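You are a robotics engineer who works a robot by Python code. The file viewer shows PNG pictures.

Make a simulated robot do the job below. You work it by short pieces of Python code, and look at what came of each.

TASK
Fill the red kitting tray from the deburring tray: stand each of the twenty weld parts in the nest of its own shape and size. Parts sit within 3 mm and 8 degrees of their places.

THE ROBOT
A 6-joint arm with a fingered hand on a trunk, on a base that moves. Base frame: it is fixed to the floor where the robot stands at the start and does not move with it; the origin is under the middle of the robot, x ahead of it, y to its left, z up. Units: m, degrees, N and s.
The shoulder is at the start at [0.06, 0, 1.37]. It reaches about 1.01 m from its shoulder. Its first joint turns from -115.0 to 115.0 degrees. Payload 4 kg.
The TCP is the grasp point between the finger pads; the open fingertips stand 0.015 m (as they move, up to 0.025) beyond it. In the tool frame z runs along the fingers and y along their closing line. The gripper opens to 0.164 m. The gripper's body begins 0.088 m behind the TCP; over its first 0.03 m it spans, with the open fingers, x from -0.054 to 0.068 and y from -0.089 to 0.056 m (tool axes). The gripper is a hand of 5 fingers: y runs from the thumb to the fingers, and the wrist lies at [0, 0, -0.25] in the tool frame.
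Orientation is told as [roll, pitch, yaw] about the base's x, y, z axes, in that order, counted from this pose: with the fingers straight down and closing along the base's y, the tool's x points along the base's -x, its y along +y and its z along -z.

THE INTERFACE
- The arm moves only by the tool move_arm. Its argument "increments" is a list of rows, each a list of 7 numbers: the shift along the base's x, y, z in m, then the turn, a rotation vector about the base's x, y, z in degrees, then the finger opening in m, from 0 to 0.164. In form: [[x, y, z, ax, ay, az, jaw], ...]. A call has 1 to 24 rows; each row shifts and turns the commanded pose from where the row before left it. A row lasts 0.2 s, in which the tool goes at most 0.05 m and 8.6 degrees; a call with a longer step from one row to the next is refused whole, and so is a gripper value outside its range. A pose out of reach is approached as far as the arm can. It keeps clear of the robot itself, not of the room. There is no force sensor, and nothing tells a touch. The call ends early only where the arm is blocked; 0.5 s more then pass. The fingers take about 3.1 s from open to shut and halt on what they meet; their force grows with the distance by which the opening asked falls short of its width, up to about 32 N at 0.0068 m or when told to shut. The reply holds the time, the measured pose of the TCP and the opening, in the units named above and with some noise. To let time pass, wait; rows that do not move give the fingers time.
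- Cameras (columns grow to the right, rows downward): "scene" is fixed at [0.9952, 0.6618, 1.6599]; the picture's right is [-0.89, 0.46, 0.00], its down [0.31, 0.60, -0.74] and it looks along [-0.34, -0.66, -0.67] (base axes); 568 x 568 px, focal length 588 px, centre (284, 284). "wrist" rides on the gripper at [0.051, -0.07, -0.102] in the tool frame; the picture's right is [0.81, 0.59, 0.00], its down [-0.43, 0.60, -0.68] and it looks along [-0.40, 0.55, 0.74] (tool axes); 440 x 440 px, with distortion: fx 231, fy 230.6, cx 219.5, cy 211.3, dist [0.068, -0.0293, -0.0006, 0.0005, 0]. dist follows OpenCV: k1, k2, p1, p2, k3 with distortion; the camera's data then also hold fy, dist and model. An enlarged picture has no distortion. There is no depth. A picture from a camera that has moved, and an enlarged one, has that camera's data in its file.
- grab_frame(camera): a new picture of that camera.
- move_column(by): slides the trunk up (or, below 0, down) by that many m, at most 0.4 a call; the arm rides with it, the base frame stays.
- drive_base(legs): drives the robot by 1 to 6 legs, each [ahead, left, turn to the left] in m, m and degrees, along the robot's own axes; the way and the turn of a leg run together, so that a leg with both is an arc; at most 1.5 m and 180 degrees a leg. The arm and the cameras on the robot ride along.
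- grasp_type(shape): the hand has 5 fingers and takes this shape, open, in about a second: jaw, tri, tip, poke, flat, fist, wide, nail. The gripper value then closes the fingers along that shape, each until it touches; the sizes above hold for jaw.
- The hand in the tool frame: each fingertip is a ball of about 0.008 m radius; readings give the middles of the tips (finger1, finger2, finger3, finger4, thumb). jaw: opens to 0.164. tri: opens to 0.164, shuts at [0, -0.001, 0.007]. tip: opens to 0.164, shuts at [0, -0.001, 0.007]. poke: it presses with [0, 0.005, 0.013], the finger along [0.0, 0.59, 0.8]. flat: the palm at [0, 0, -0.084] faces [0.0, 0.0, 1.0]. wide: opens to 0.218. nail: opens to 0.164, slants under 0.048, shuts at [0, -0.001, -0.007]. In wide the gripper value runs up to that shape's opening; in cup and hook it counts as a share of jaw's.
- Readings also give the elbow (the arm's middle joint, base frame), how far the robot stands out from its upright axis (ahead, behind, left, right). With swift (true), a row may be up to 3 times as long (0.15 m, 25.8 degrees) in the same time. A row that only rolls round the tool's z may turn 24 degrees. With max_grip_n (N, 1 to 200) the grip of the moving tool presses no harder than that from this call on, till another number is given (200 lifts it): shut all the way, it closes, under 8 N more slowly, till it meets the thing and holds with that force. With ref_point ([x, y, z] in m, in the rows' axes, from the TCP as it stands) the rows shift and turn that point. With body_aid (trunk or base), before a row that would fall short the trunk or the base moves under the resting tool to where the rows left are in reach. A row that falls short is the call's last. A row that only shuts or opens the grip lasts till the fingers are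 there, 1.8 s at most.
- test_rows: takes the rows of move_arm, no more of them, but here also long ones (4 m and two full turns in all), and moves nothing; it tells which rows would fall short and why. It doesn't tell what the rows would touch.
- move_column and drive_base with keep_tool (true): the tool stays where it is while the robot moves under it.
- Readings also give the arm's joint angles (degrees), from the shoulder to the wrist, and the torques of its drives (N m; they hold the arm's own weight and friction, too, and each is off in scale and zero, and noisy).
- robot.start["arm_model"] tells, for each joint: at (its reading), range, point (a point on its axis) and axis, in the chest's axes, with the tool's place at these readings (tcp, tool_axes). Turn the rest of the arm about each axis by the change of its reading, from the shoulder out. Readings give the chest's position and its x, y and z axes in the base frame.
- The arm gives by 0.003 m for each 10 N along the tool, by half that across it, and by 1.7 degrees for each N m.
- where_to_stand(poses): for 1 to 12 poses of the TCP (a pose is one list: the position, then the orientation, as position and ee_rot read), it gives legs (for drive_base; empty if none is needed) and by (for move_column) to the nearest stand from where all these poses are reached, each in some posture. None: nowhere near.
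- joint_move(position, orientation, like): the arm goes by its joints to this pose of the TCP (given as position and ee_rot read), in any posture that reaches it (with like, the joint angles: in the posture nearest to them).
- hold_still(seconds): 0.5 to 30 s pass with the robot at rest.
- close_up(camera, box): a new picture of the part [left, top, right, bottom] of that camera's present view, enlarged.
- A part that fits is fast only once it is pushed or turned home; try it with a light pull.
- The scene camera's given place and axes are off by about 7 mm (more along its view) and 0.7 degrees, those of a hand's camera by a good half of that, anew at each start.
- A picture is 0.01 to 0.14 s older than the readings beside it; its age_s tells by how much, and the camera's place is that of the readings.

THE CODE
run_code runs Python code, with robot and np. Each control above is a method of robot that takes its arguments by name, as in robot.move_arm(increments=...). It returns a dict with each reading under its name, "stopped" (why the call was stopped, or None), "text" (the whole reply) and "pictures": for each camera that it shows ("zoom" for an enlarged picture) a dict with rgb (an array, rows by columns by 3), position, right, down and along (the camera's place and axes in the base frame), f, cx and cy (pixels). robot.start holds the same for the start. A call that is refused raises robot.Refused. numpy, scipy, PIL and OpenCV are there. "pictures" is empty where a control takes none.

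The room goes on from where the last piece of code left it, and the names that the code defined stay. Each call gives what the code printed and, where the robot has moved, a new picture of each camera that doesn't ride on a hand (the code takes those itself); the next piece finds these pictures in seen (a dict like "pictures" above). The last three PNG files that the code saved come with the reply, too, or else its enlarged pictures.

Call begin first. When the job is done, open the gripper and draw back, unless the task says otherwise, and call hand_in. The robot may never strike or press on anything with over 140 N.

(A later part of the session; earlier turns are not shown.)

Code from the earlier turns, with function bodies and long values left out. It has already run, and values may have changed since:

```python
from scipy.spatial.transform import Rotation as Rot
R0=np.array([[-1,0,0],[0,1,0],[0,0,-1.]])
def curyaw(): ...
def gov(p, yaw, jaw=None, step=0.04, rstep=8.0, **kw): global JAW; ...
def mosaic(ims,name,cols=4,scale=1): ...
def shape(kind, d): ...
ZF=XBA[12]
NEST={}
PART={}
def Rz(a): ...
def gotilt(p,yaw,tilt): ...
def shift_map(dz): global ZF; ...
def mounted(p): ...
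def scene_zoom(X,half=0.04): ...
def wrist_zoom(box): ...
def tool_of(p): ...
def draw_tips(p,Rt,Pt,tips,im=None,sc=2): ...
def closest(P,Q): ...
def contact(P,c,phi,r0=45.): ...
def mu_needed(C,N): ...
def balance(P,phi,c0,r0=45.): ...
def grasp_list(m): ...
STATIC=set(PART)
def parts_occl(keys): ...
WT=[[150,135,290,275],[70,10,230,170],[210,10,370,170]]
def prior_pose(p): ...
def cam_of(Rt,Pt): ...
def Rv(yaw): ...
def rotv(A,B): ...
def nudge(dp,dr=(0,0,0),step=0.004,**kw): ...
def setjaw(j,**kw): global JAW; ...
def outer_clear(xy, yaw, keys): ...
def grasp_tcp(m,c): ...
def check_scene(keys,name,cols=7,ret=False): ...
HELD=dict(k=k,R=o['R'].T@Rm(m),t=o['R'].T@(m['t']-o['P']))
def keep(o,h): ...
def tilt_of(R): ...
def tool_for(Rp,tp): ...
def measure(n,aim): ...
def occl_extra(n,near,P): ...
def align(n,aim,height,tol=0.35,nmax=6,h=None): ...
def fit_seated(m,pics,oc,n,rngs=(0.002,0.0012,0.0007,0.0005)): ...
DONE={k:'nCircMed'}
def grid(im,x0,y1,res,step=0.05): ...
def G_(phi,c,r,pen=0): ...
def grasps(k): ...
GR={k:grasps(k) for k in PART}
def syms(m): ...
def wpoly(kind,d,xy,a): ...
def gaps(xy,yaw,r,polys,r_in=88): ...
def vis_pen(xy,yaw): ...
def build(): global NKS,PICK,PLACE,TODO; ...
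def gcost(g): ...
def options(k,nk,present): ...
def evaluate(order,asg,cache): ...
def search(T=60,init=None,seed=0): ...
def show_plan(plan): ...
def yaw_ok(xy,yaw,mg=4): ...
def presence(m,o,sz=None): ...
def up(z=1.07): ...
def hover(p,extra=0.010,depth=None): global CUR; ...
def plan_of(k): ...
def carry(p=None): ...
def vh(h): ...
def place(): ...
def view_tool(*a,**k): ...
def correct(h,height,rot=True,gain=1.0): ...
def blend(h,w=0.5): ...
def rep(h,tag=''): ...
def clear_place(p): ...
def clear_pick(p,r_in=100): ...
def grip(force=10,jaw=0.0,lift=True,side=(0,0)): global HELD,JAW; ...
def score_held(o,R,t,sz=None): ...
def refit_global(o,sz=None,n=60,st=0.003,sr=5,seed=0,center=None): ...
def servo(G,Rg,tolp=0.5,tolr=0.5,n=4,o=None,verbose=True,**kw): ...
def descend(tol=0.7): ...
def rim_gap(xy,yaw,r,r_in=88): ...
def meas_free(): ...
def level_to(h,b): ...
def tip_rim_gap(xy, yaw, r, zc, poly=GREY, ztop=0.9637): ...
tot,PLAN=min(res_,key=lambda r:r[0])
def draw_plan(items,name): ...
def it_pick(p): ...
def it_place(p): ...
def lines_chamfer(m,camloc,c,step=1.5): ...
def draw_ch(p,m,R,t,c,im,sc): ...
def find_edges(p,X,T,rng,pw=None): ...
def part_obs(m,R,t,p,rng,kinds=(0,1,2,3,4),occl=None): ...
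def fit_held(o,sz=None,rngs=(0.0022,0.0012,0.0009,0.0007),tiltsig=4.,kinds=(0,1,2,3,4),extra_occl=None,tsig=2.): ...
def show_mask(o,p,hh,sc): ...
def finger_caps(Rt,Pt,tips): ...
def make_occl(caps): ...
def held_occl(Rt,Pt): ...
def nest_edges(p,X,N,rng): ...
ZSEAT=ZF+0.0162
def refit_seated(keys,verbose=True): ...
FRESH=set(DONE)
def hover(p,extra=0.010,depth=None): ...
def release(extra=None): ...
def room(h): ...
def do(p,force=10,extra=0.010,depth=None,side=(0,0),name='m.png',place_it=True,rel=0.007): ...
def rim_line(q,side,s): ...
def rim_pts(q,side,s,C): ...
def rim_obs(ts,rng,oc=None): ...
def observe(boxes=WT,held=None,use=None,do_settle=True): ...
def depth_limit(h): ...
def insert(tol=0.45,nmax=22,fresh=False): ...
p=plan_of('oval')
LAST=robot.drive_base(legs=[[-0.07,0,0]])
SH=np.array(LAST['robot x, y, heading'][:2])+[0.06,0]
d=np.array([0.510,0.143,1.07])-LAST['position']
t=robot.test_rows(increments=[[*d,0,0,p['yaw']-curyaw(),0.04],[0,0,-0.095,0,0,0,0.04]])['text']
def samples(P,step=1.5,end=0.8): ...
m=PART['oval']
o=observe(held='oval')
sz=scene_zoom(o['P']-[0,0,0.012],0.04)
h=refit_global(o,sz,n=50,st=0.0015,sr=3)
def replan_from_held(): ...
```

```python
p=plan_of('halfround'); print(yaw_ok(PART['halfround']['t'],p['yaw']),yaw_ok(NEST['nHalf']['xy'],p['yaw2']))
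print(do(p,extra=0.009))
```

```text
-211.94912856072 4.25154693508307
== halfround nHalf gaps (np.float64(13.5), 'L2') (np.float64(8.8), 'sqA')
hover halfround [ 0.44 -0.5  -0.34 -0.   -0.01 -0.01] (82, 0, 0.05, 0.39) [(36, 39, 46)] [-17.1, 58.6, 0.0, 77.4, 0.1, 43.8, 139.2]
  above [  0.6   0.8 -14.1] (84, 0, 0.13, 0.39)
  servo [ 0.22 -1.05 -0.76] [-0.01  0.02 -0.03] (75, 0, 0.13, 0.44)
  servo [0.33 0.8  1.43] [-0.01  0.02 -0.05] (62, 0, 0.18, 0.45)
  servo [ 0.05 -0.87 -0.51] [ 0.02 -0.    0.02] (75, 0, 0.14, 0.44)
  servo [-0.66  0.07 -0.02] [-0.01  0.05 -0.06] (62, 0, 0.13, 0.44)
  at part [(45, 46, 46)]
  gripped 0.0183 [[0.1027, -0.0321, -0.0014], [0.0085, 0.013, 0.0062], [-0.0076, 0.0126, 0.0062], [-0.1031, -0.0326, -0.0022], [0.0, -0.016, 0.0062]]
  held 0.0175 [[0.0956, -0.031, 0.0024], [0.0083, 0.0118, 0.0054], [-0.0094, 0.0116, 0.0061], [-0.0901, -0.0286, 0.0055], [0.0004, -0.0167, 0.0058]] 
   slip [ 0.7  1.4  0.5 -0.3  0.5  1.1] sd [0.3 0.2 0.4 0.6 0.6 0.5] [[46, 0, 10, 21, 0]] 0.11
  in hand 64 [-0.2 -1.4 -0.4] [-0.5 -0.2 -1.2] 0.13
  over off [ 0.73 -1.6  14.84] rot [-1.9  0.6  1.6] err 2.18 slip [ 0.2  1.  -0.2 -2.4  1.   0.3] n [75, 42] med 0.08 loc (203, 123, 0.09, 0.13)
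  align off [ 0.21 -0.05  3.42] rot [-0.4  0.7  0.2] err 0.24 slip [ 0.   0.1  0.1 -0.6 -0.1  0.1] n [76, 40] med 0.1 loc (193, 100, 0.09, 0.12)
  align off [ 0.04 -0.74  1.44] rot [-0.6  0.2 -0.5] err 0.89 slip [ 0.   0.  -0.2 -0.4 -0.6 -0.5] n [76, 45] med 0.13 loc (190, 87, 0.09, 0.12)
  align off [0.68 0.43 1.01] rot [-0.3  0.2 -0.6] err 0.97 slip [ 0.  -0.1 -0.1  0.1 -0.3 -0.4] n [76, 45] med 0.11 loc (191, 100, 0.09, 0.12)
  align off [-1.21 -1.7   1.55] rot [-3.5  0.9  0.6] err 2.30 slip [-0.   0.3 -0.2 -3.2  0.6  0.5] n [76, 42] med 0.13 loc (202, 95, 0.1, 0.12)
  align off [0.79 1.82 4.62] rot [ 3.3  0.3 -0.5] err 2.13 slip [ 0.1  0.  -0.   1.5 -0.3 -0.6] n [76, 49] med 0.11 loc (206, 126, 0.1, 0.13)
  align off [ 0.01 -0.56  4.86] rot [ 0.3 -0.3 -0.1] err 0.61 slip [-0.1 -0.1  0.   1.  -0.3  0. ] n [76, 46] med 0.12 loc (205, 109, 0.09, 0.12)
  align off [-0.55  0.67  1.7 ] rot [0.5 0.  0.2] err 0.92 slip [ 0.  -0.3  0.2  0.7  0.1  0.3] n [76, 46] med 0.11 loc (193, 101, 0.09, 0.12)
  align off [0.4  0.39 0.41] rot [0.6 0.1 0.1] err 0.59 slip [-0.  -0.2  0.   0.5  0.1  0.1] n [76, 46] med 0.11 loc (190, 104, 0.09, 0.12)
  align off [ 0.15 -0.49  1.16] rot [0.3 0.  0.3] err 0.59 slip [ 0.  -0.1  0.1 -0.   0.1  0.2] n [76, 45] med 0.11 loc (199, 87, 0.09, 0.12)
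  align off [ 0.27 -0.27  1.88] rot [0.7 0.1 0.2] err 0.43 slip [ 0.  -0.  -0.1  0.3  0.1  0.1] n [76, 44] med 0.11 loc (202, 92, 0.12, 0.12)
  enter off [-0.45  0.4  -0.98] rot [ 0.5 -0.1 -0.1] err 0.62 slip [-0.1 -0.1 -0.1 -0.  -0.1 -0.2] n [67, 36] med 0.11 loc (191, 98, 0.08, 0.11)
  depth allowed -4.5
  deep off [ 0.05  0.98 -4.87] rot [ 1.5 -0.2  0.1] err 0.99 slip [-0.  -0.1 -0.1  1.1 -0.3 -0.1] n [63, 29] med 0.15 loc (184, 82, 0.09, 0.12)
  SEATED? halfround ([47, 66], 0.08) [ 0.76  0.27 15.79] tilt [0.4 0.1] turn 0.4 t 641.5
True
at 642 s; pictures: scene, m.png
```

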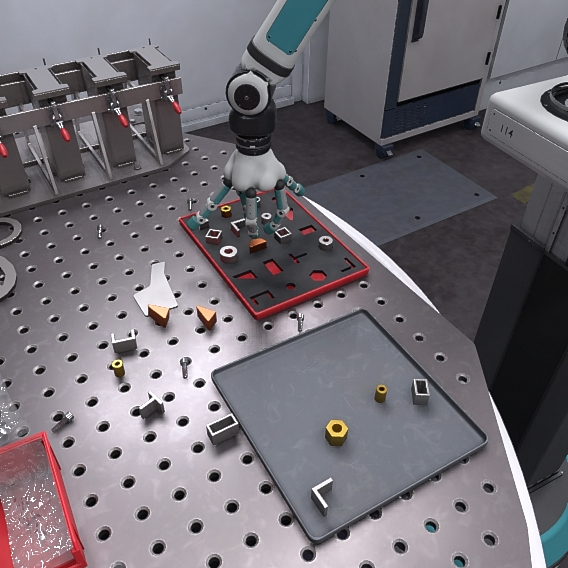

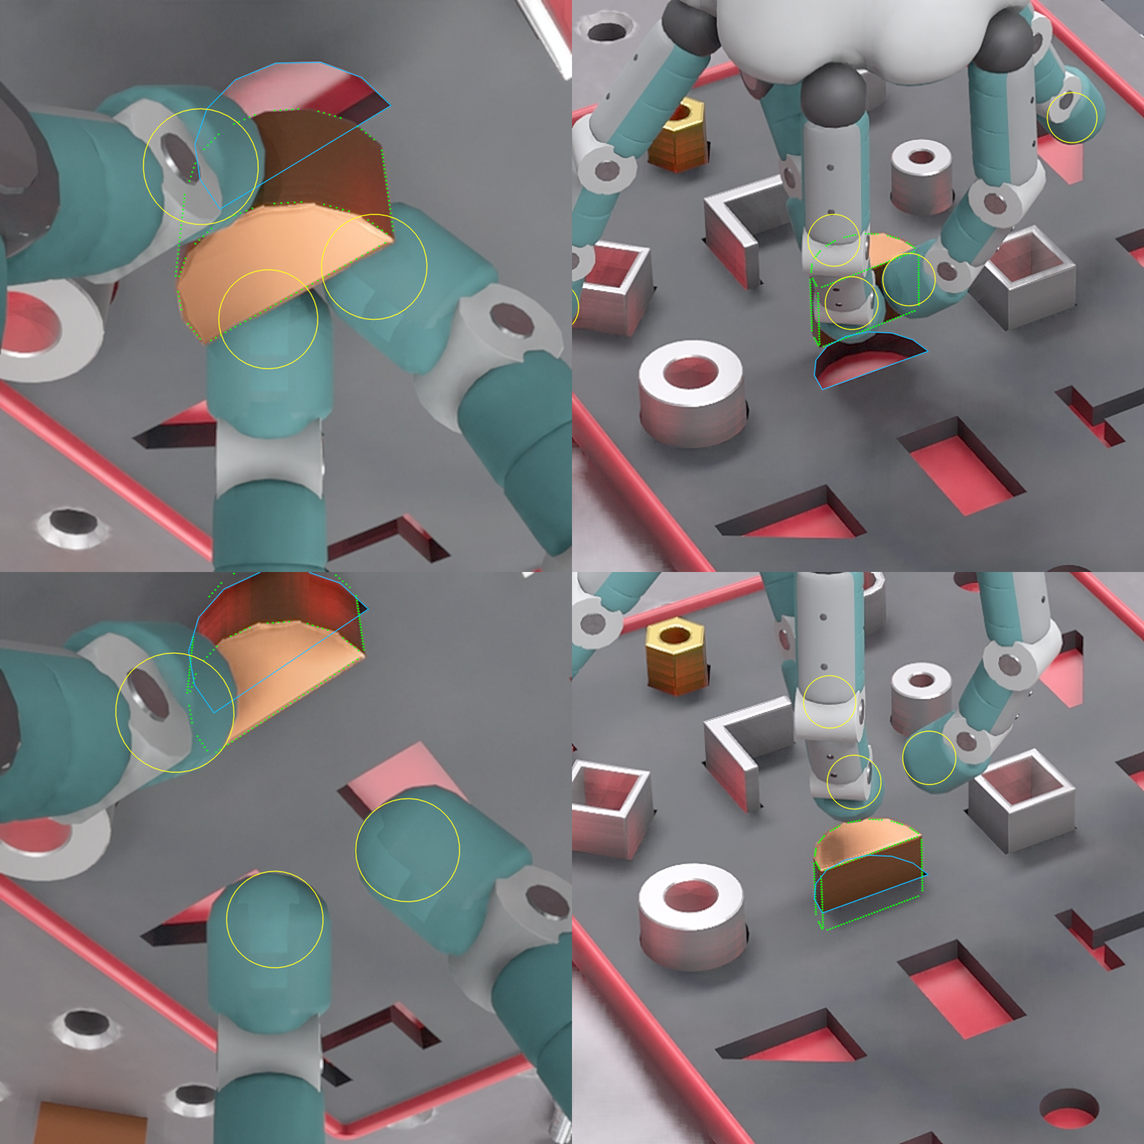

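```python
def measure(n,aim):
    k=HELD['k']; m=PART[k]
    o=observe(held=k); sz=scene_zoom(o['P']-[0,0,0.012],0.04)
    near=[q for q in STATIC if np.linalg.norm(PART[q]['t']-o['P'])<0.1]; ex=occl_extra(n,near,o['P'])
    oo=dict(o,occl=lambda p,X:o['occl'](p,X)|ex(p,X))
    hs=[fit_held(o,sz,rngs=(0.0009,0.0007,0.0007),extra_occl=ex,tiltsig=1.2,tsig=0.7),fit_held(o,sz,extra_occl=ex)]
    sc=[score_held(oo,q['R'],q['t'],sz) for q in hs]; h=hs[int(sc[1]>sc[0]*1.05)]; h['score']=max(sc)
    b=h['t']-h['R'][:,2]*0.024
    Rg=Rz(aim) if m['kind']!='circ' else Rz(np.degrees(np.arctan2(h['R'][1,0],h['R'][0,0])))
    P=shape(m['kind'],m['d']); V=np.c_[P,np.full(len(P),-24.)]/1000
    E=((V@h['R'].T+h['t'])-(V@Rg.T+[*n['xy'],ZF+0.024]))*1000
    h.update(o=o,sz=sz,b=b,err=np.linalg.norm(E[:,:2],axis=1).max(),low=E[:,2].min(),high=E[:,2].max(),dr=rotv(Rg,h['R']),db=np.r_[n['xy'],ZF]-b)
    return h
SH_=SH.copy(); SH=np.array([0.256,0.12]); build(); SH=SH_
order=[p['k'] for c,p in PLAN if p['k'] in TODO]; asg={p['k']:p['nk'] for c,p in PLAN}
order.remove('L2'); order.insert(0,'L2'); tot,P2=evaluate(order,asg,{}); print(tot); show_plan(P2)
tot,P3=search(30); print(tot); show_plan(P3)
```

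```text
26.054585342858864
3.2 ('L2', 'nL1', 90, -175, 4, (39.4, 31.6))
1.8 ('triA', 'nTriA', 129, -265, -227, (21.0, 10.2))
0.0 ('brassB', 'nCircA', 270, -90, -111, (16.5, 15.5))
10.3 ('T', 'nT', 180, -250, -86, (22.5, 2.3))
0.0 ('brassA', 'nCircB', 270, -90, -92, (25.0, 9.2))
1.8 ('triB', 'nTriB', 147, -264, -119, (71.5, 7.8))
0.2 ('rectSmall', 'nRectSmall', 180, -120, -176, (92.3, 8.0))
4.1 ('rectBig', 'nRectBig', 180, -176, -86, (32.7, 4.3))
2.9 ('chan', 'nChan', 180, -10, -176, (99.0, 12.4))
1.7 ('hexBig', 'nHexBig', 30, 61, -176, (99.0, 5.7))
26.054585342858864
3.2 ('L2', 'nL1', 90, -175, 4, (39.4, 31.6))
1.8 ('triA', 'nTriA', 129, -265, -227, (21.0, 10.2))
0.0 ('brassB', 'nCircA', 270, -90, -111, (16.5, 15.5))
10.3 ('T', 'nT', 180, -250, -86, (22.5, 2.3))
1.8 ('triB', 'nTriB', 147, -264, -119, (71.5, 7.8))
2.9 ('chan', 'nChan', 180, -10, -176, (11.2, 12.4))
1.7 ('hexBig', 'nHexBig', 30, 61, -176, (90.2, 5.7))
0.0 ('brassA', 'nCircB', 270, -90, -92, (54.2, 9.2))
0.2 ('rectSmall', 'nRectSmall', 180, -120, -176, (99.0, 8.0))
4.1 ('rectBig', 'nRectBig', 180, -176, -86, (99.0, 4.3))
at 642 s; pictures: none, as the robot has not moved
```

```python
PLAN=P2; p=plan_of('L2'); print(do(p,force=7,extra=0.009,place_it=False))
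```

```text
== L2 nL1 gaps (np.float64(39.4), 'hexBig') (np.float64(32.1), 'tubeMed')
hover L2 [ 0.46  0.71 -0.43 -0.    0.   -0.01] (114, 0, 0.08, 0.34) [(51, 52, 70)] [-21.2, 57.2, 0.0, 80.3, 0.1, 42.3, 106.7]
  seat halfround [0.8  0.59] -0.7 75 0.05
  seat oval [-0.54  0.56] -0.4 109 0.08
  above [  0.2  -0.2 -14.4] (134, 0, 0.15, 0.3)
  servo [0.63 0.13 0.4 ] [-0.09  0.15  0.02] (121, 0, 0.13, 0.34)
  at part [(69, 70, 70)]
  gripped 0.0021 [[0.1115, -0.0357, -0.0084], [0.0059, 0.0086, 0.0075], [-0.0067, 0.0082, 0.0065], [-0.109, -0.0363, -0.0077], [0.0001, -0.0088, 0.0056]]
  held 0.0021 [[0.09, -0.0297, 0.0047], [0.0067, 0.0081, 0.0068], [-0.0063, 0.0081, 0.0072], [-0.0996, -0.0325, 0.0004], [0.0001, -0.0088, 0.0056]] 
   slip [ 0.6 -0.2  0.8  0.2 -0.  -0.2] sd [0.2 0.4 0.5 0.6 0.3 0.3] [[70, 0, 17, 28, 9]] 0.06
  in hand 99 [0.1 1.  0.1] [ 1.   0.8 -0.2] 0.07
True
at 657 s; pictures: scene, m.png
```

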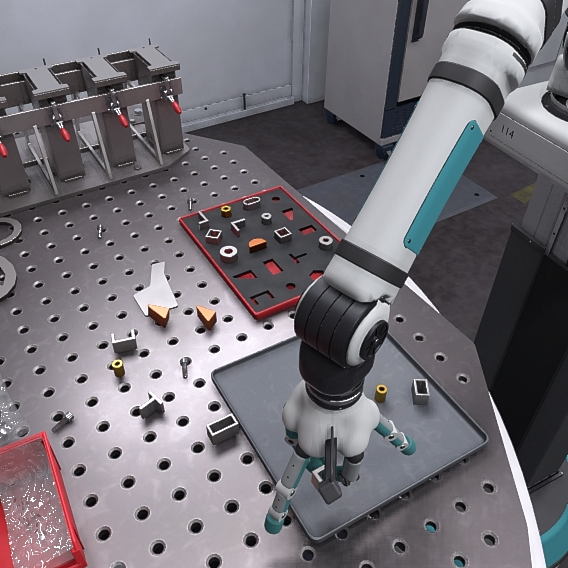

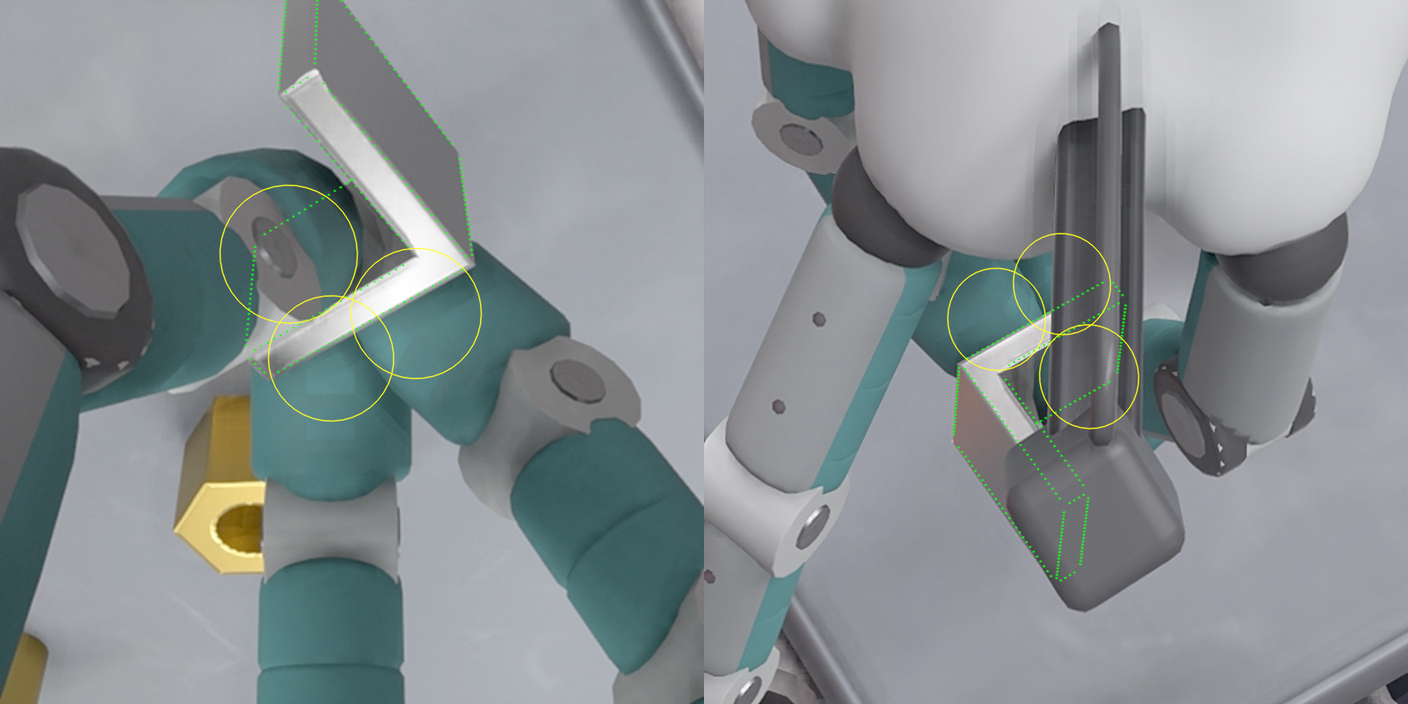

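```python
WT[0][:]=[145,115,295,265]
mosaic(place(),'m.png',2,0.65)
```

```text
over off [-0.28 -2.02 15.57] rot [-1.1 -1.4 -0.9] err 2.23 slip [-0.5 -0.3  0.5 -0.2 -1.9 -0.9] n [130, 25] med 0.06 loc (90, 82, 0.07, 0.15)
  align off [-0.52  0.15  3.37] rot [-1.   0.5  0.5] err 0.73 slip [ 0.   0.2 -0.2  0.   0.6  0.3] n [128, 24] med 0.05 loc (90, 27, 0.14, 0.19)
  align off [-0.53  0.55  1.7 ] rot [-1.  -0.9 -1.3] err 1.25 slip [-0.2 -0.1 -0.2  0.1 -1.2 -1.1] n [133, 23] med 0.05 loc (89, 23, 0.15, 0.19)
  align off [0.44 0.36 1.02] rot [-1.8 -0.6  0.6] err 0.66 slip [-0.1  0.3 -0.1 -0.8 -0.3  0.1] n [130, 25] med 0.09 loc (90, 38, 0.1, 0.17)
  align off [ 0.39 -0.43  1.95] rot [-0.6 -0.9  0.1] err 0.62 slip [-0.1  0.1  0.1 -0.8 -0.3  0. ] n [132, 23] med 0.05 loc (90, 24, 0.12, 0.19)
  align off [0.52 0.3  0.91] rot [-0.1 -1.1  0.1] err 0.61 slip [-0.1 -0.1 -0.2  0.1 -0.2 -0. ] n [131, 25] med 0.06 loc (90, 40, 0.1, 0.19)
  align off [-0.61 -0.25  2.24] rot [-0.1 -1.   0.1] err 0.67 slip [-0.  -0.1 -0.1  0.1 -0.1 -0.1] n [131, 23] med 0.09 loc (90, 22, 0.14, 0.2)
  align off [-0.2   0.39  1.47] rot [-0.2 -1.2  0.1] err 0.46 slip [-0.1 -0.   0.  -0.  -0.2  0. ] n [133, 24] med 0.09 loc (90, 20, 0.13, 0.19)
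  enter off [ 0.21 -0.76 -1.85] rot [-0.9 -1.4  0.1] err 0.83 slip [-0.1  0.   0.5 -0.7 -0.3  0.1] n [112, 20] med 0.1 loc (90, 18, 0.15, 0.2)
  depth allowed -5.5
  deep off [-0.1  -0.17 -5.02] rot [-0.7 -1.4  0. ] err 0.22 slip [-0.2 -0.1  0.2 -0.6 -0.3 -0. ] n [104, 14] med 0.1 loc (90, 13, 0.14, 0.21)
  SEATED? L2 ([74, 62], 0.1) [ 0.13  0.03 16.18] tilt [-1.2  0.3] turn -0.3 t 684.2
at 684 s; pictures: scene, m.png
```

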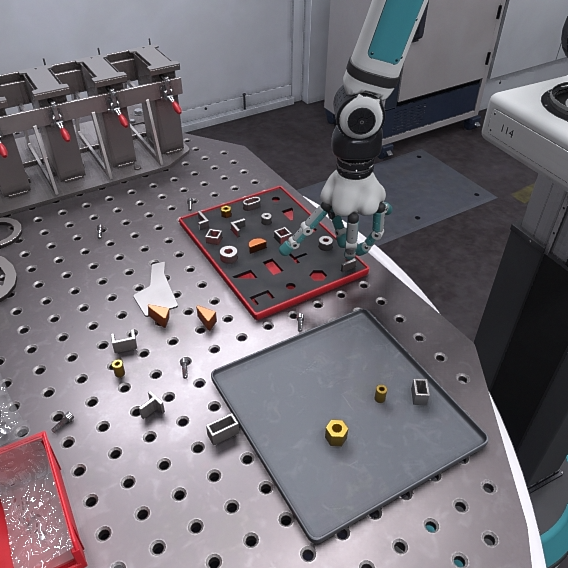

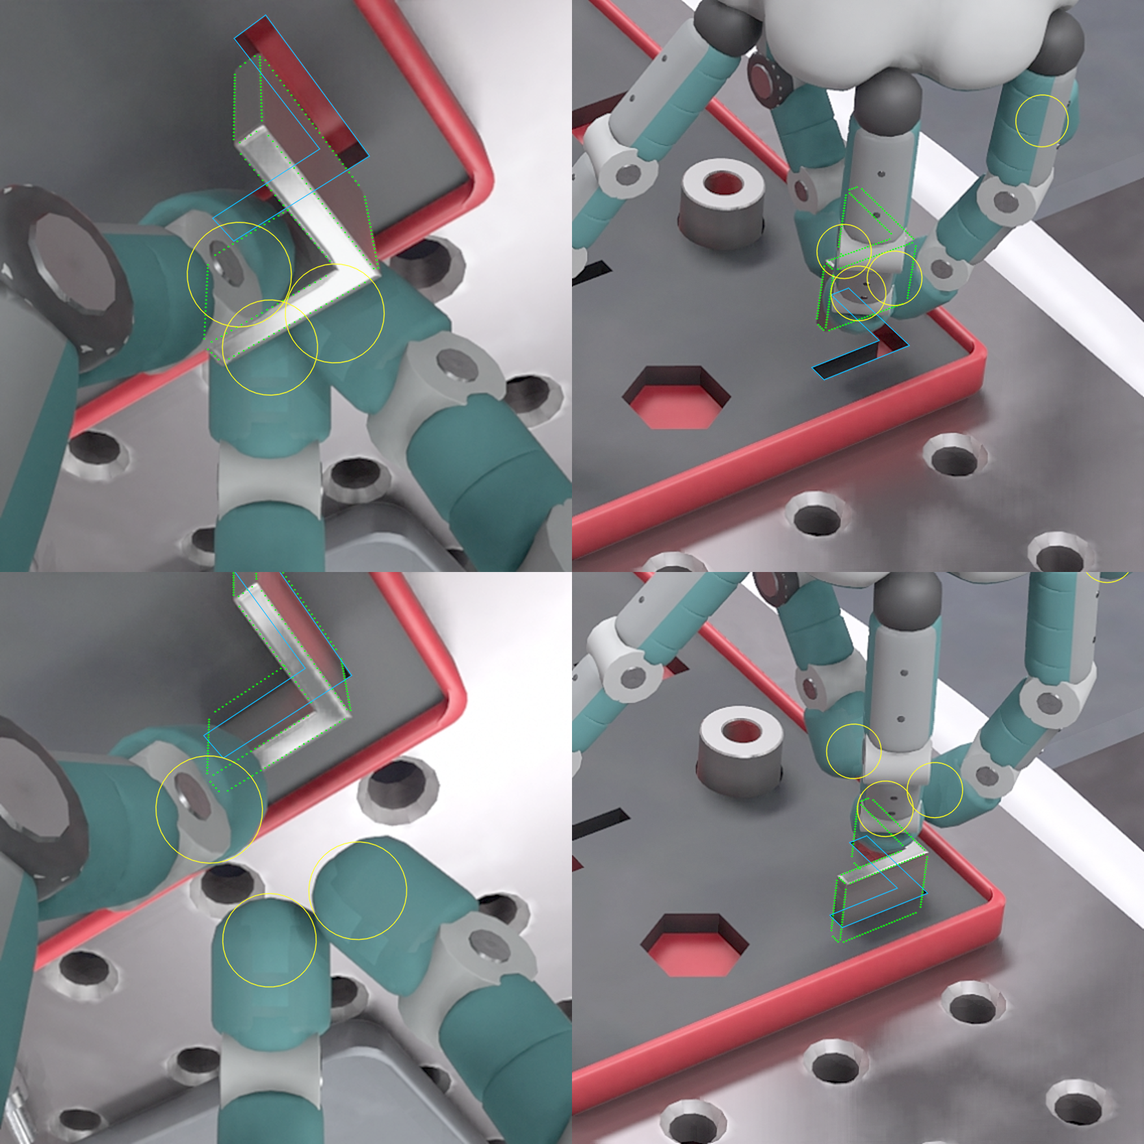

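```python
up(); gov([0.60,-0.05,1.10],-100)
LAST=robot.drive_base(legs=[[0.07,0,0]]); print(LAST['stopped'],LAST['robot x, y, heading']); SH=np.array(LAST['robot x, y, heading'][:2])+[0.06,0]
gov([0.62,0.22,1.12],-100); refit_seated(list(FRESH))
for k in('triA','triB'):
    m=PART[k]
    for g in GR[k]:
        y=yaw_ok(m['t'][:2],m['a']+g['phi']); s=f"{k} {g['phi']} yaw {None if y is None else round(y)} pick {clear_pick(dict(k=k,g=g,yaw=m['a']+g['phi']))}"
        for nk in('nTriA','nTriB'):
            n=NEST[nk]; y2=yaw_ok(n['xy'],n['a']+g['phi']); s+=f" | {nk} {None if y2 is None else round(y2)} {clear_place(dict(k=k,nk=nk,g=g,aim=n['a'],yaw2=n['a']+g['phi']))}"
        print(s.replace('np.float64',''))
check_scene([k for k in PART if k not in DONE],'m.png',5)
```

```text
None [0.2016, 0.1211, 0.3]
triA 123 yaw -271 pick ((22.0), 'chan') | nTriA -233 ((12.5), 'tubeBig') | nTriB -143 ((-20.2), 'sqA')
triA 129 yaw -265 pick ((21.0), 'triB') | nTriA -227 ((11.2), 'tubeBig') | nTriB -137 ((-15.2), 'sqA')
triA 135 yaw -259 pick ((19.8), 'triB') | nTriA -221 ((10.2), 'tubeBig') | nTriB -131 ((-8.6), 'sqA')
triA 141 yaw -253 pick ((18.7), 'triB') | nTriA -215 ((9.3), 'tubeBig') | nTriB -125 ((-0.2), 'sqA')
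triA 147 yaw -247 pick ((18.0), 'triB') | nTriA -209 ((8.7), 'tubeBig') | nTriB -119 ((9.6), 'sqA')
triA 153 yaw -241 pick ((17.7), 'triB') | nTriA -203 ((8.3), 'tubeBig') | nTriB -113 ((3.8), 'tubeMed')
triA 159 yaw -235 pick ((17.6), 'triB') | nTriA -197 ((8.2), 'tubeBig') | nTriB -107 ((-4.9), 'tubeMed')
triB 123 yaw None pick ((29.1), 'triA') | nTriA -233 ((12.5), 'tubeBig') | nTriB -143 ((-20.2), 'sqA')
triB 129 yaw None pick ((31.0), 'triA') | nTriA -227 ((11.2), 'tubeBig') | nTriB -137 ((-15.2), 'sqA')
triB 135 yaw None pick ((32.9), 'triA') | nTriA -221 ((10.2), 'tubeBig') | nTriB -131 ((-8.6), 'sqA')
triB 141 yaw -270 pick ((34.9), 'triA') | nTriA -215 ((9.3), 'tubeBig') | nTriB -125 ((-0.2), 'sqA')
triB 147 yaw -264 pick ((36.9), 'triA') | nTriA -209 ((8.7), 'tubeBig') | nTriB -119 ((9.6), 'sqA')
triB 153 yaw -258 pick ((29.4), 'triA') | nTriA -203 ((8.3), 'tubeBig') | nTriB -113 ((3.8), 'tubeMed')
triB 159 yaw -252 pick ((19.6), 'triA') | nTriA -197 ((8.2), 'tubeBig') | nTriB -107 ((-4.9), 'tubeMed')
at 692 s; pictures: scene, m.png
```

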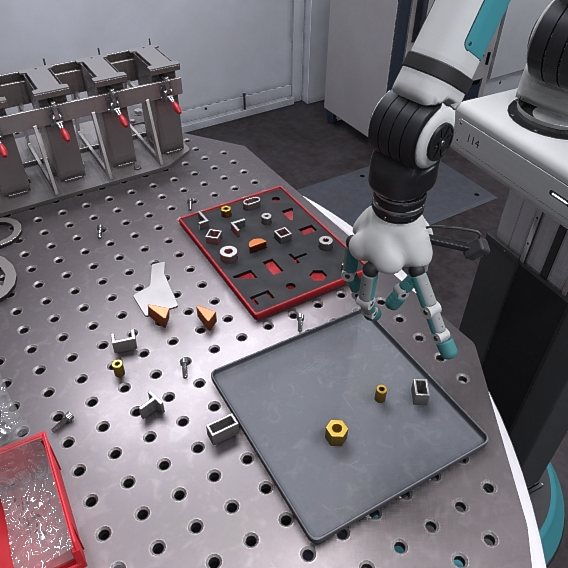

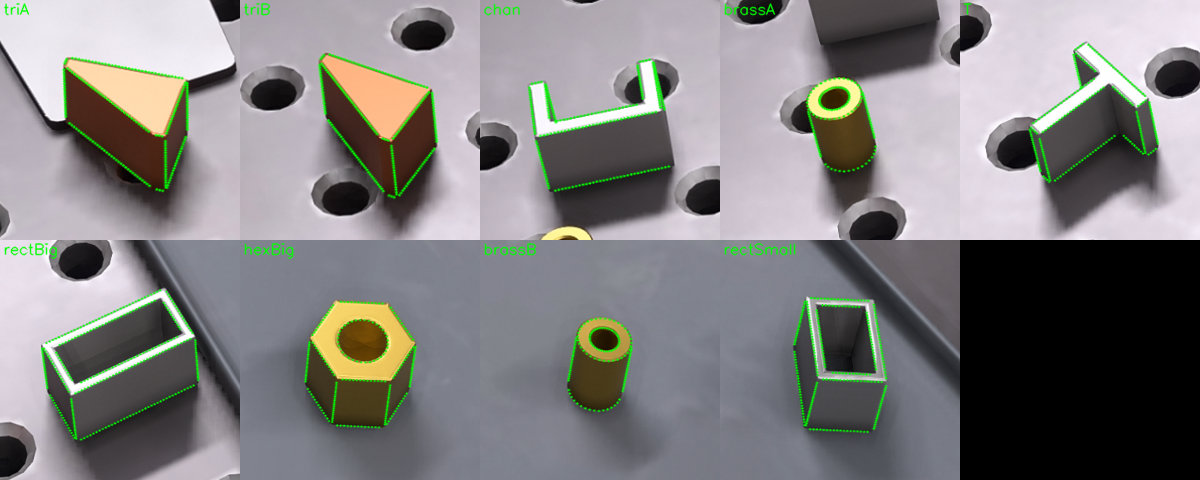

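```python
m=PART['triA']; g=[q for q in GR['triA'] if q['phi']==147][0]; n=NEST['nTriA']
p=dict(k='triA',nk='nTriA',g=g,yaw=yaw_ok(m['t'][:2],m['a']+147),aim=n['a'],yaw2=yaw_ok(n['xy'],n['a']+147),tilt=m['tilt']*0.85)
print(do(p,force=12,extra=0.010,place_it=False))
```

```text
== triA nTriA gaps (np.float64(18.0), 'triB') (np.float64(8.7), 'tubeBig')
hover triA [ 0.81 -0.68  0.21 -0.01 -0.02  0.04] (181, 0, 0.09, 0.23) [(52, 52, 64)] [14.2, 53.3, 0.0, 88.9, -5.1, 32.1, 147.2]
  seat L2 [0.1  0.02] -0.5 109 0.1
  above [  1.   -1.4 -12.5] (180, 0, 0.08, 0.24)
  servo [ 0.9  -0.26  0.06] [ 0.4  -0.06 -0.05] (156, 0, 0.08, 0.23)
  servo [-0.04 -0.6   0.23] [ 0.45  0.01 -0.03] (157, 0, 0.08, 0.23)
  at part [(64, 64, 64)]
  gripped 0.0137 [[0.1077, -0.0348, -0.0072], [0.0104, 0.0133, 0.0073], [-0.0093, 0.0122, 0.0071], [-0.1093, -0.0356, -0.007], [-0.0006, -0.0152, 0.0067]]
  held 0.0134 [[0.088, -0.0288, 0.0057], [0.0104, 0.0133, 0.0073], [-0.0083, 0.0124, 0.0075], [-0.0892, -0.0284, 0.0053], [0.0006, -0.0142, 0.0072]] 
   slip [ 0.2 -0.2  1.1  2.9  0.9  3.6] sd [0.2 0.1 0.3 0.6 0.5 0.3] [[64, 0, 15, 19, 14]] 0.1
  in hand 92 [ 0.5 -0.2 -1.1] [ 0.6 -3.4 -3.3] 0.1
True
at 708 s; pictures: scene, m.png
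```

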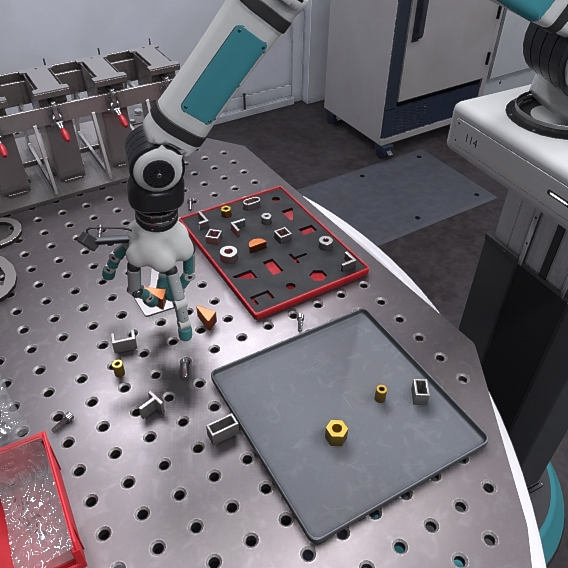

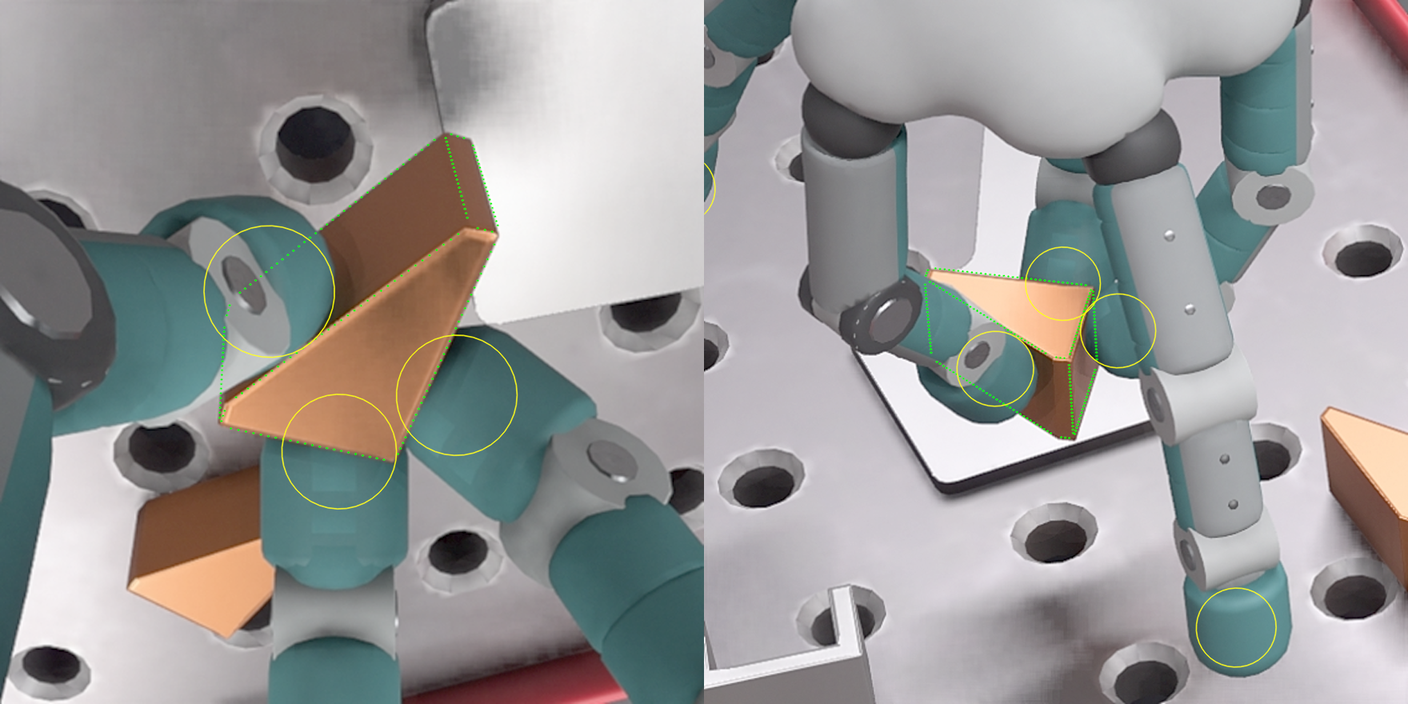

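```python
keep(CUR['o'],CUR['h']); CUR['keep']=False; replan_from_held()
h=carry(); print('room',room(h),h['score']); mosaic(vh(h),'m.png',2,0.8)
```

```text
yaw2 -212.1 gap (np.float64(10.5), 'tubeBig')
  over off [-2.18  1.5  18.29] rot [1.5 1.5 0.4] err 2.71 slip [-0.1 -0.1 -0.4 -0.8 -0.2  0.6] n [114, 84] med 0.1 loc (20, 262, 0.06, 0.11)
room [11.2  8.   7.2  4.7  7. ] 159.20349099197313
at 713 s; pictures: scene, m.png
```

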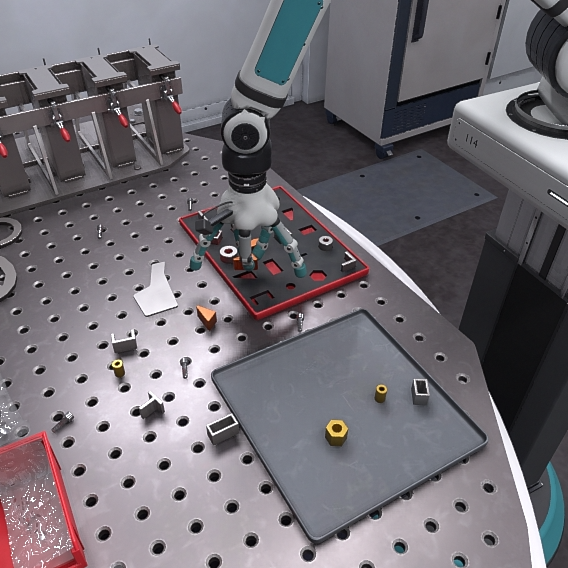

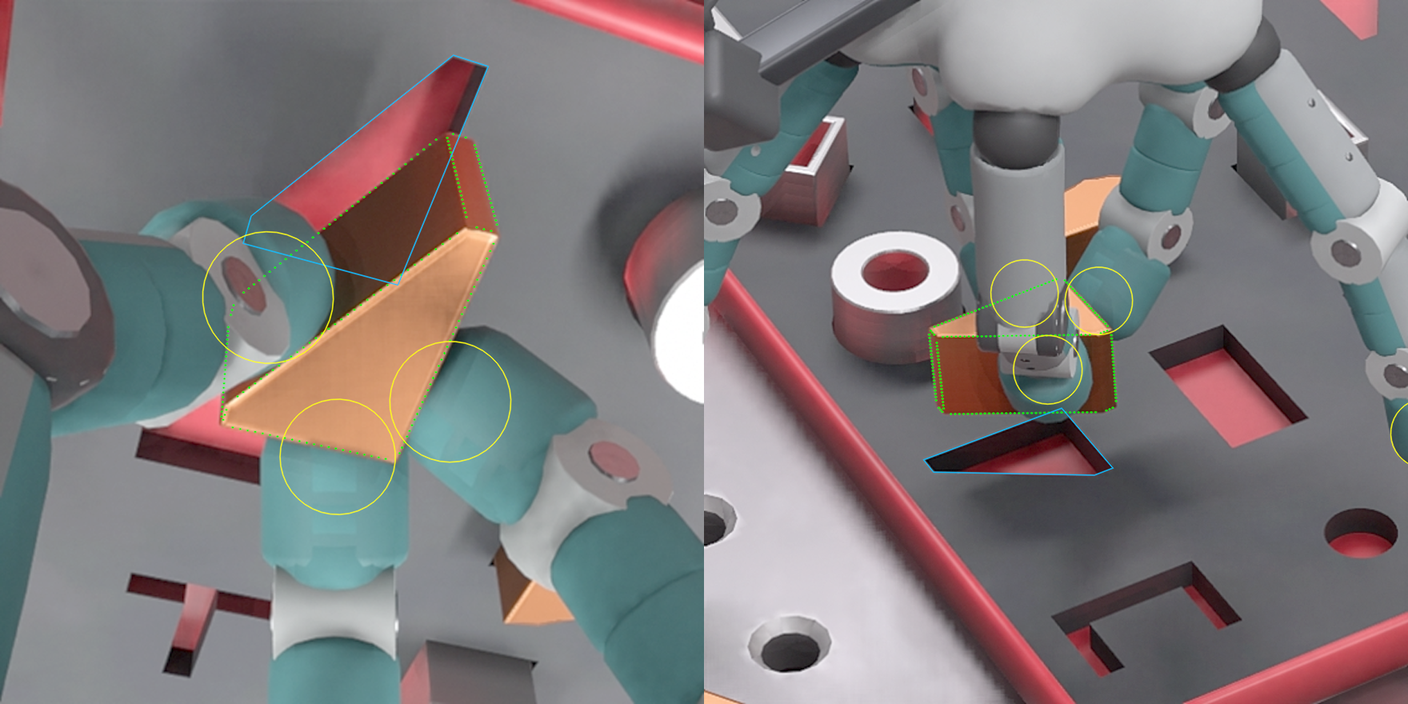

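```python
h=insert(); ims=vh(h)
if CUR['in']: ims+=release()
mosaic(ims,'a.png',2,0.6)
if 'triA' in DONE and abs(PART['triA']['t'][2]-ZSEAT)<0.001: print(do(plan_of('brassB'),force=8,name='b.png'))
```

```text
align off [ 1.02 -0.09  1.32] rot [ 0.8 -0.7 -0.2] err 1.05 slip [-0.3 -0.2  0.2  0.7 -0.9 -0.6] n [113, 86] med 0.16 loc (25, 206, 0.06, 0.14)
  align off [-0.16 -0.16  2.13] rot [ 0.9 -0.8 -0.4] err 0.38 slip [-0.2 -0.2  0.   0.4 -0.6 -0.5] n [114, 89] med 0.15 loc (25, 214, 0.06, 0.14)
  enter off [-0.17  0.39 -0.85] rot [ 0.2 -0.5 -0.2] err 0.49 slip [-0.1  0.  -0.  -0.5  0.  -0. ] n [99, 72] med 0.15 loc (19, 195, 0.04, 0.14)
  depth allowed -4.8
  deep off [-0.52  0.21 -4.34] rot [-0.4 -0.4 -0.2] err 0.63 slip [-0.2  0.  -0.1 -1.1  0.2 -0.1] n [96, 67] med 0.15 loc (14, 181, 0.05, 0.14)
  SEATED? triA ([63, 72], 0.08) [-0.46  0.13 15.89] tilt [-1.5  0.6] turn 1.1 t 723.5
== brassB nCircA gaps (np.float64(16.5), 'rectSmall') (np.float64(16.0), 'sqA')
hover brassB [ 0.24  1.48 -0.43  0.01 -0.01 -0.04] (197, 0, 0.13, 0.3) [(62, 67, 72)] [-20.2, 35.3, 0.0, 128.7, -0.3, 15.9, 20.8]
  seat triA [-0.11  0.71] 0.7 94 0.08
  above [  0.7  -1.1 -13.5] (208, 0, 0.14, 0.29)
  servo [-0.17  1.32  0.23] [0.09 0.08 0.07] (212, 0, 0.14, 0.26)
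  servo [-0.32 -0.08  0.31] [0.13 0.13 0.05] (212, 0, 0.11, 0.25)
  at part [(62, 72, 72)]
  gripped 0.0122 [[0.1035, -0.0329, -0.0032], [0.0081, 0.0116, 0.0063], [-0.0087, 0.0113, 0.0065], [-0.1024, -0.0326, -0.0018], [0.0003, -0.0124, 0.0065]]
  held 0.0118 [[0.0895, -0.0284, 0.0045], [0.0075, 0.0112, 0.006], [-0.0087, 0.0113, 0.0065], [-0.09, -0.0292, 0.0051], [0.0, -0.0131, 0.0059]] 
   slip [ 1.1 -0.   0.5 -0.3 -0.3  0. ] sd [0.4 0.3 0.6 0.4 0.5 0. ] [[35, 36, 8, 18, 0]] 0.08
  in hand 75 [-0.   1.  -0.5] [-0.5 -0.3 -2.5] 0.07
  over off [ 0.36  0.37 16.57] rot [ 0.5 -0.3  0. ] err 0.52 slip [ 0.2 -0.2  0.2  0.7  0.2  0. ] n [98, 101] med 0.1 loc (38, 235, 0.05, 0.09)
  align off [-0.04  0.48  2.97] rot [ 1.5 -0.5  0. ] err 0.48 slip [ 0.1  0.1 -0.1  1.1 -0.2 -0. ] n [96, 97] med 0.1 loc (11, 197, 0.05, 0.1)
  align off [ 0.27 -0.55  1.67] rot [-0.2 -0.5 -0. ] err 0.62 slip [ 0.   0.1  0.   0.4 -0.  -0. ] n [96, 97] med 0.1 loc (13, 199, 0.05, 0.1)
  align off [-0.29 -0.11  0.55] rot [-0.2 -1.2  0. ] err 0.32 slip [-0.3 -0.   0.1  0.1 -0.8  0. ] n [97, 100] med 0.1 loc (10, 189, 0.05, 0.1)
  enter off [ 0.04 -0.13 -0.77] rot [-0.  -1.9  0. ] err 0.14 slip [-0.3 -0.   0.2  0.3 -1.   0. ] n [95, 90] med 0.14 loc (0, 180, 0.05, 0.1)
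  depth allowed -6.5
  deep off [ 0.31  0.23 -3.64] rot [-1.3 -1.6 -0. ] err 0.39 slip [-0.2  0.2  0.2 -0.9 -0.8 -0. ] n [87, 84] med 0.1 loc (0, 168, 0.05, 0.1)
  deep off [ 0.01  0.05 -6.43] rot [-1.3 -1.7 -0. ] err 0.05 slip [-0.2  0.2  0.2 -1.  -0.9  0. ] n [85, 84] med 0.14 loc (0, 167, 0.05, 0.1)
  SEATED? brassB ([82, 89], 0.09) [-0.6   0.2  16.16] tilt [ 0.3 -0.5] turn -0.0 t 758.0
True
at 758 s; pictures: scene, a.png, b.png
```

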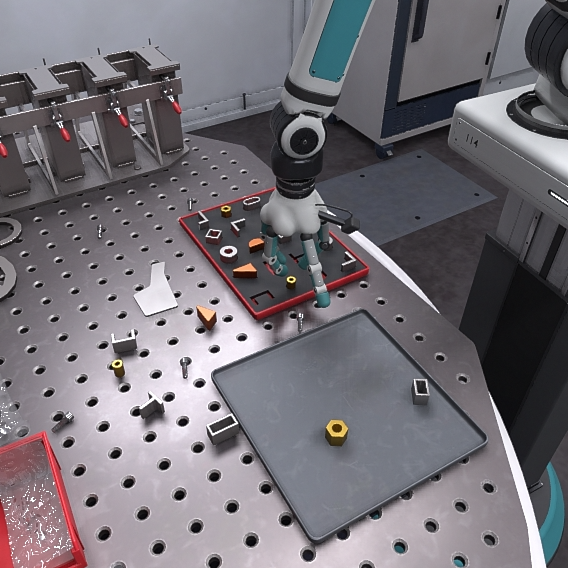

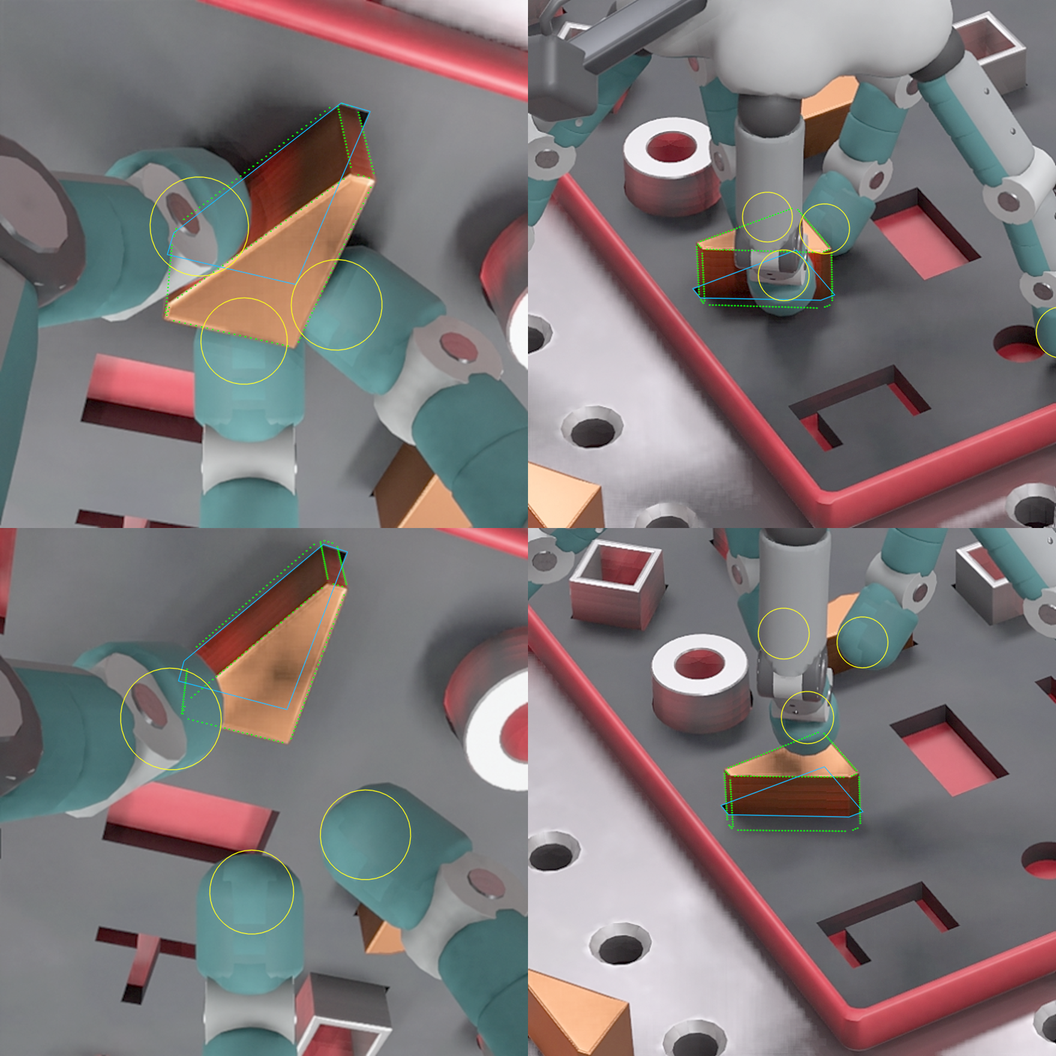

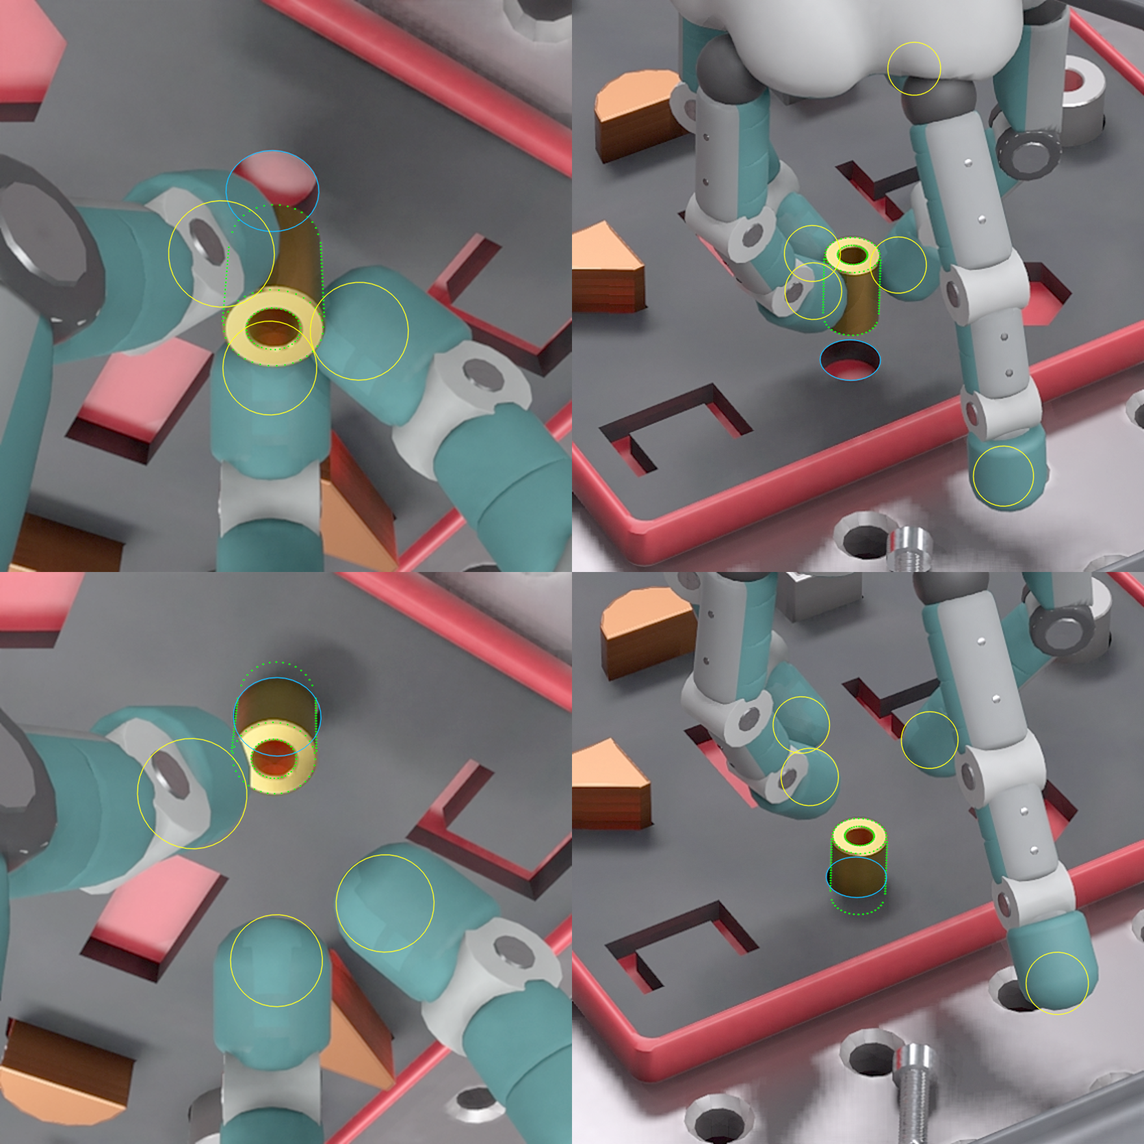

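```python
p=plan_of('T'); print(yaw_ok(PART['T']['t'],p['yaw'])); print(do(p,force=9,extra=0.009,place_it=False,rel=0.004))
```

```text
-249.94482155613093
== T nT gaps (np.float64(22.5), 'brassA') (np.float64(2.9), 'tubeMed')
hover T [ 0.59  0.88 -0.22  0.01 -0.    0.02] (127, 0, 0.11, 0.31) [(67, 68, 68)] [0.0, 64.1, 0.0, 66.7, 0.2, 49.2, 160.3]
  seat brassB [-0.5   0.31]  93 0.06
  above [ -0.   -0.5 -13.4] (83, 0, 0.09, 0.47)
  servo [-0.76 -0.39  0.01] [-0.18  0.2  -0.25] (86, 0, 0.12, 0.45)
  servo [-0.63  0.31 -0.6 ] [-0.14  0.14 -0.26] (86, 0, 0.09, 0.44)
  at part [(59, 68, 68)]
  gripped 0.0297 [[0.1076, -0.0344, -0.0054], [0.0123, 0.0188, 0.0069], [-0.0134, 0.0188, 0.0063], [-0.1106, -0.0362, -0.0088], [0.0004, -0.0233, 0.0069]]
  held 0.0297 [[0.0881, -0.0284, 0.0046], [0.0131, 0.0181, 0.0067], [-0.0124, 0.0177, 0.0062], [-0.0944, -0.0308, 0.003], [0.0004, -0.0233, 0.0069]] 
   slip [ 0.3  0.4  0.8 -0.1 -0.2 -0.5] sd [0.5 0.1 0.5 0.3 0.5 0.3] [[68, 0, 22, 28, 7]] 0.1
  in hand 103 [-0.2 -0.5 -1. ] [0.  0.2 0.4] 0.09
True
at 773 s; pictures: scene, m.png
```

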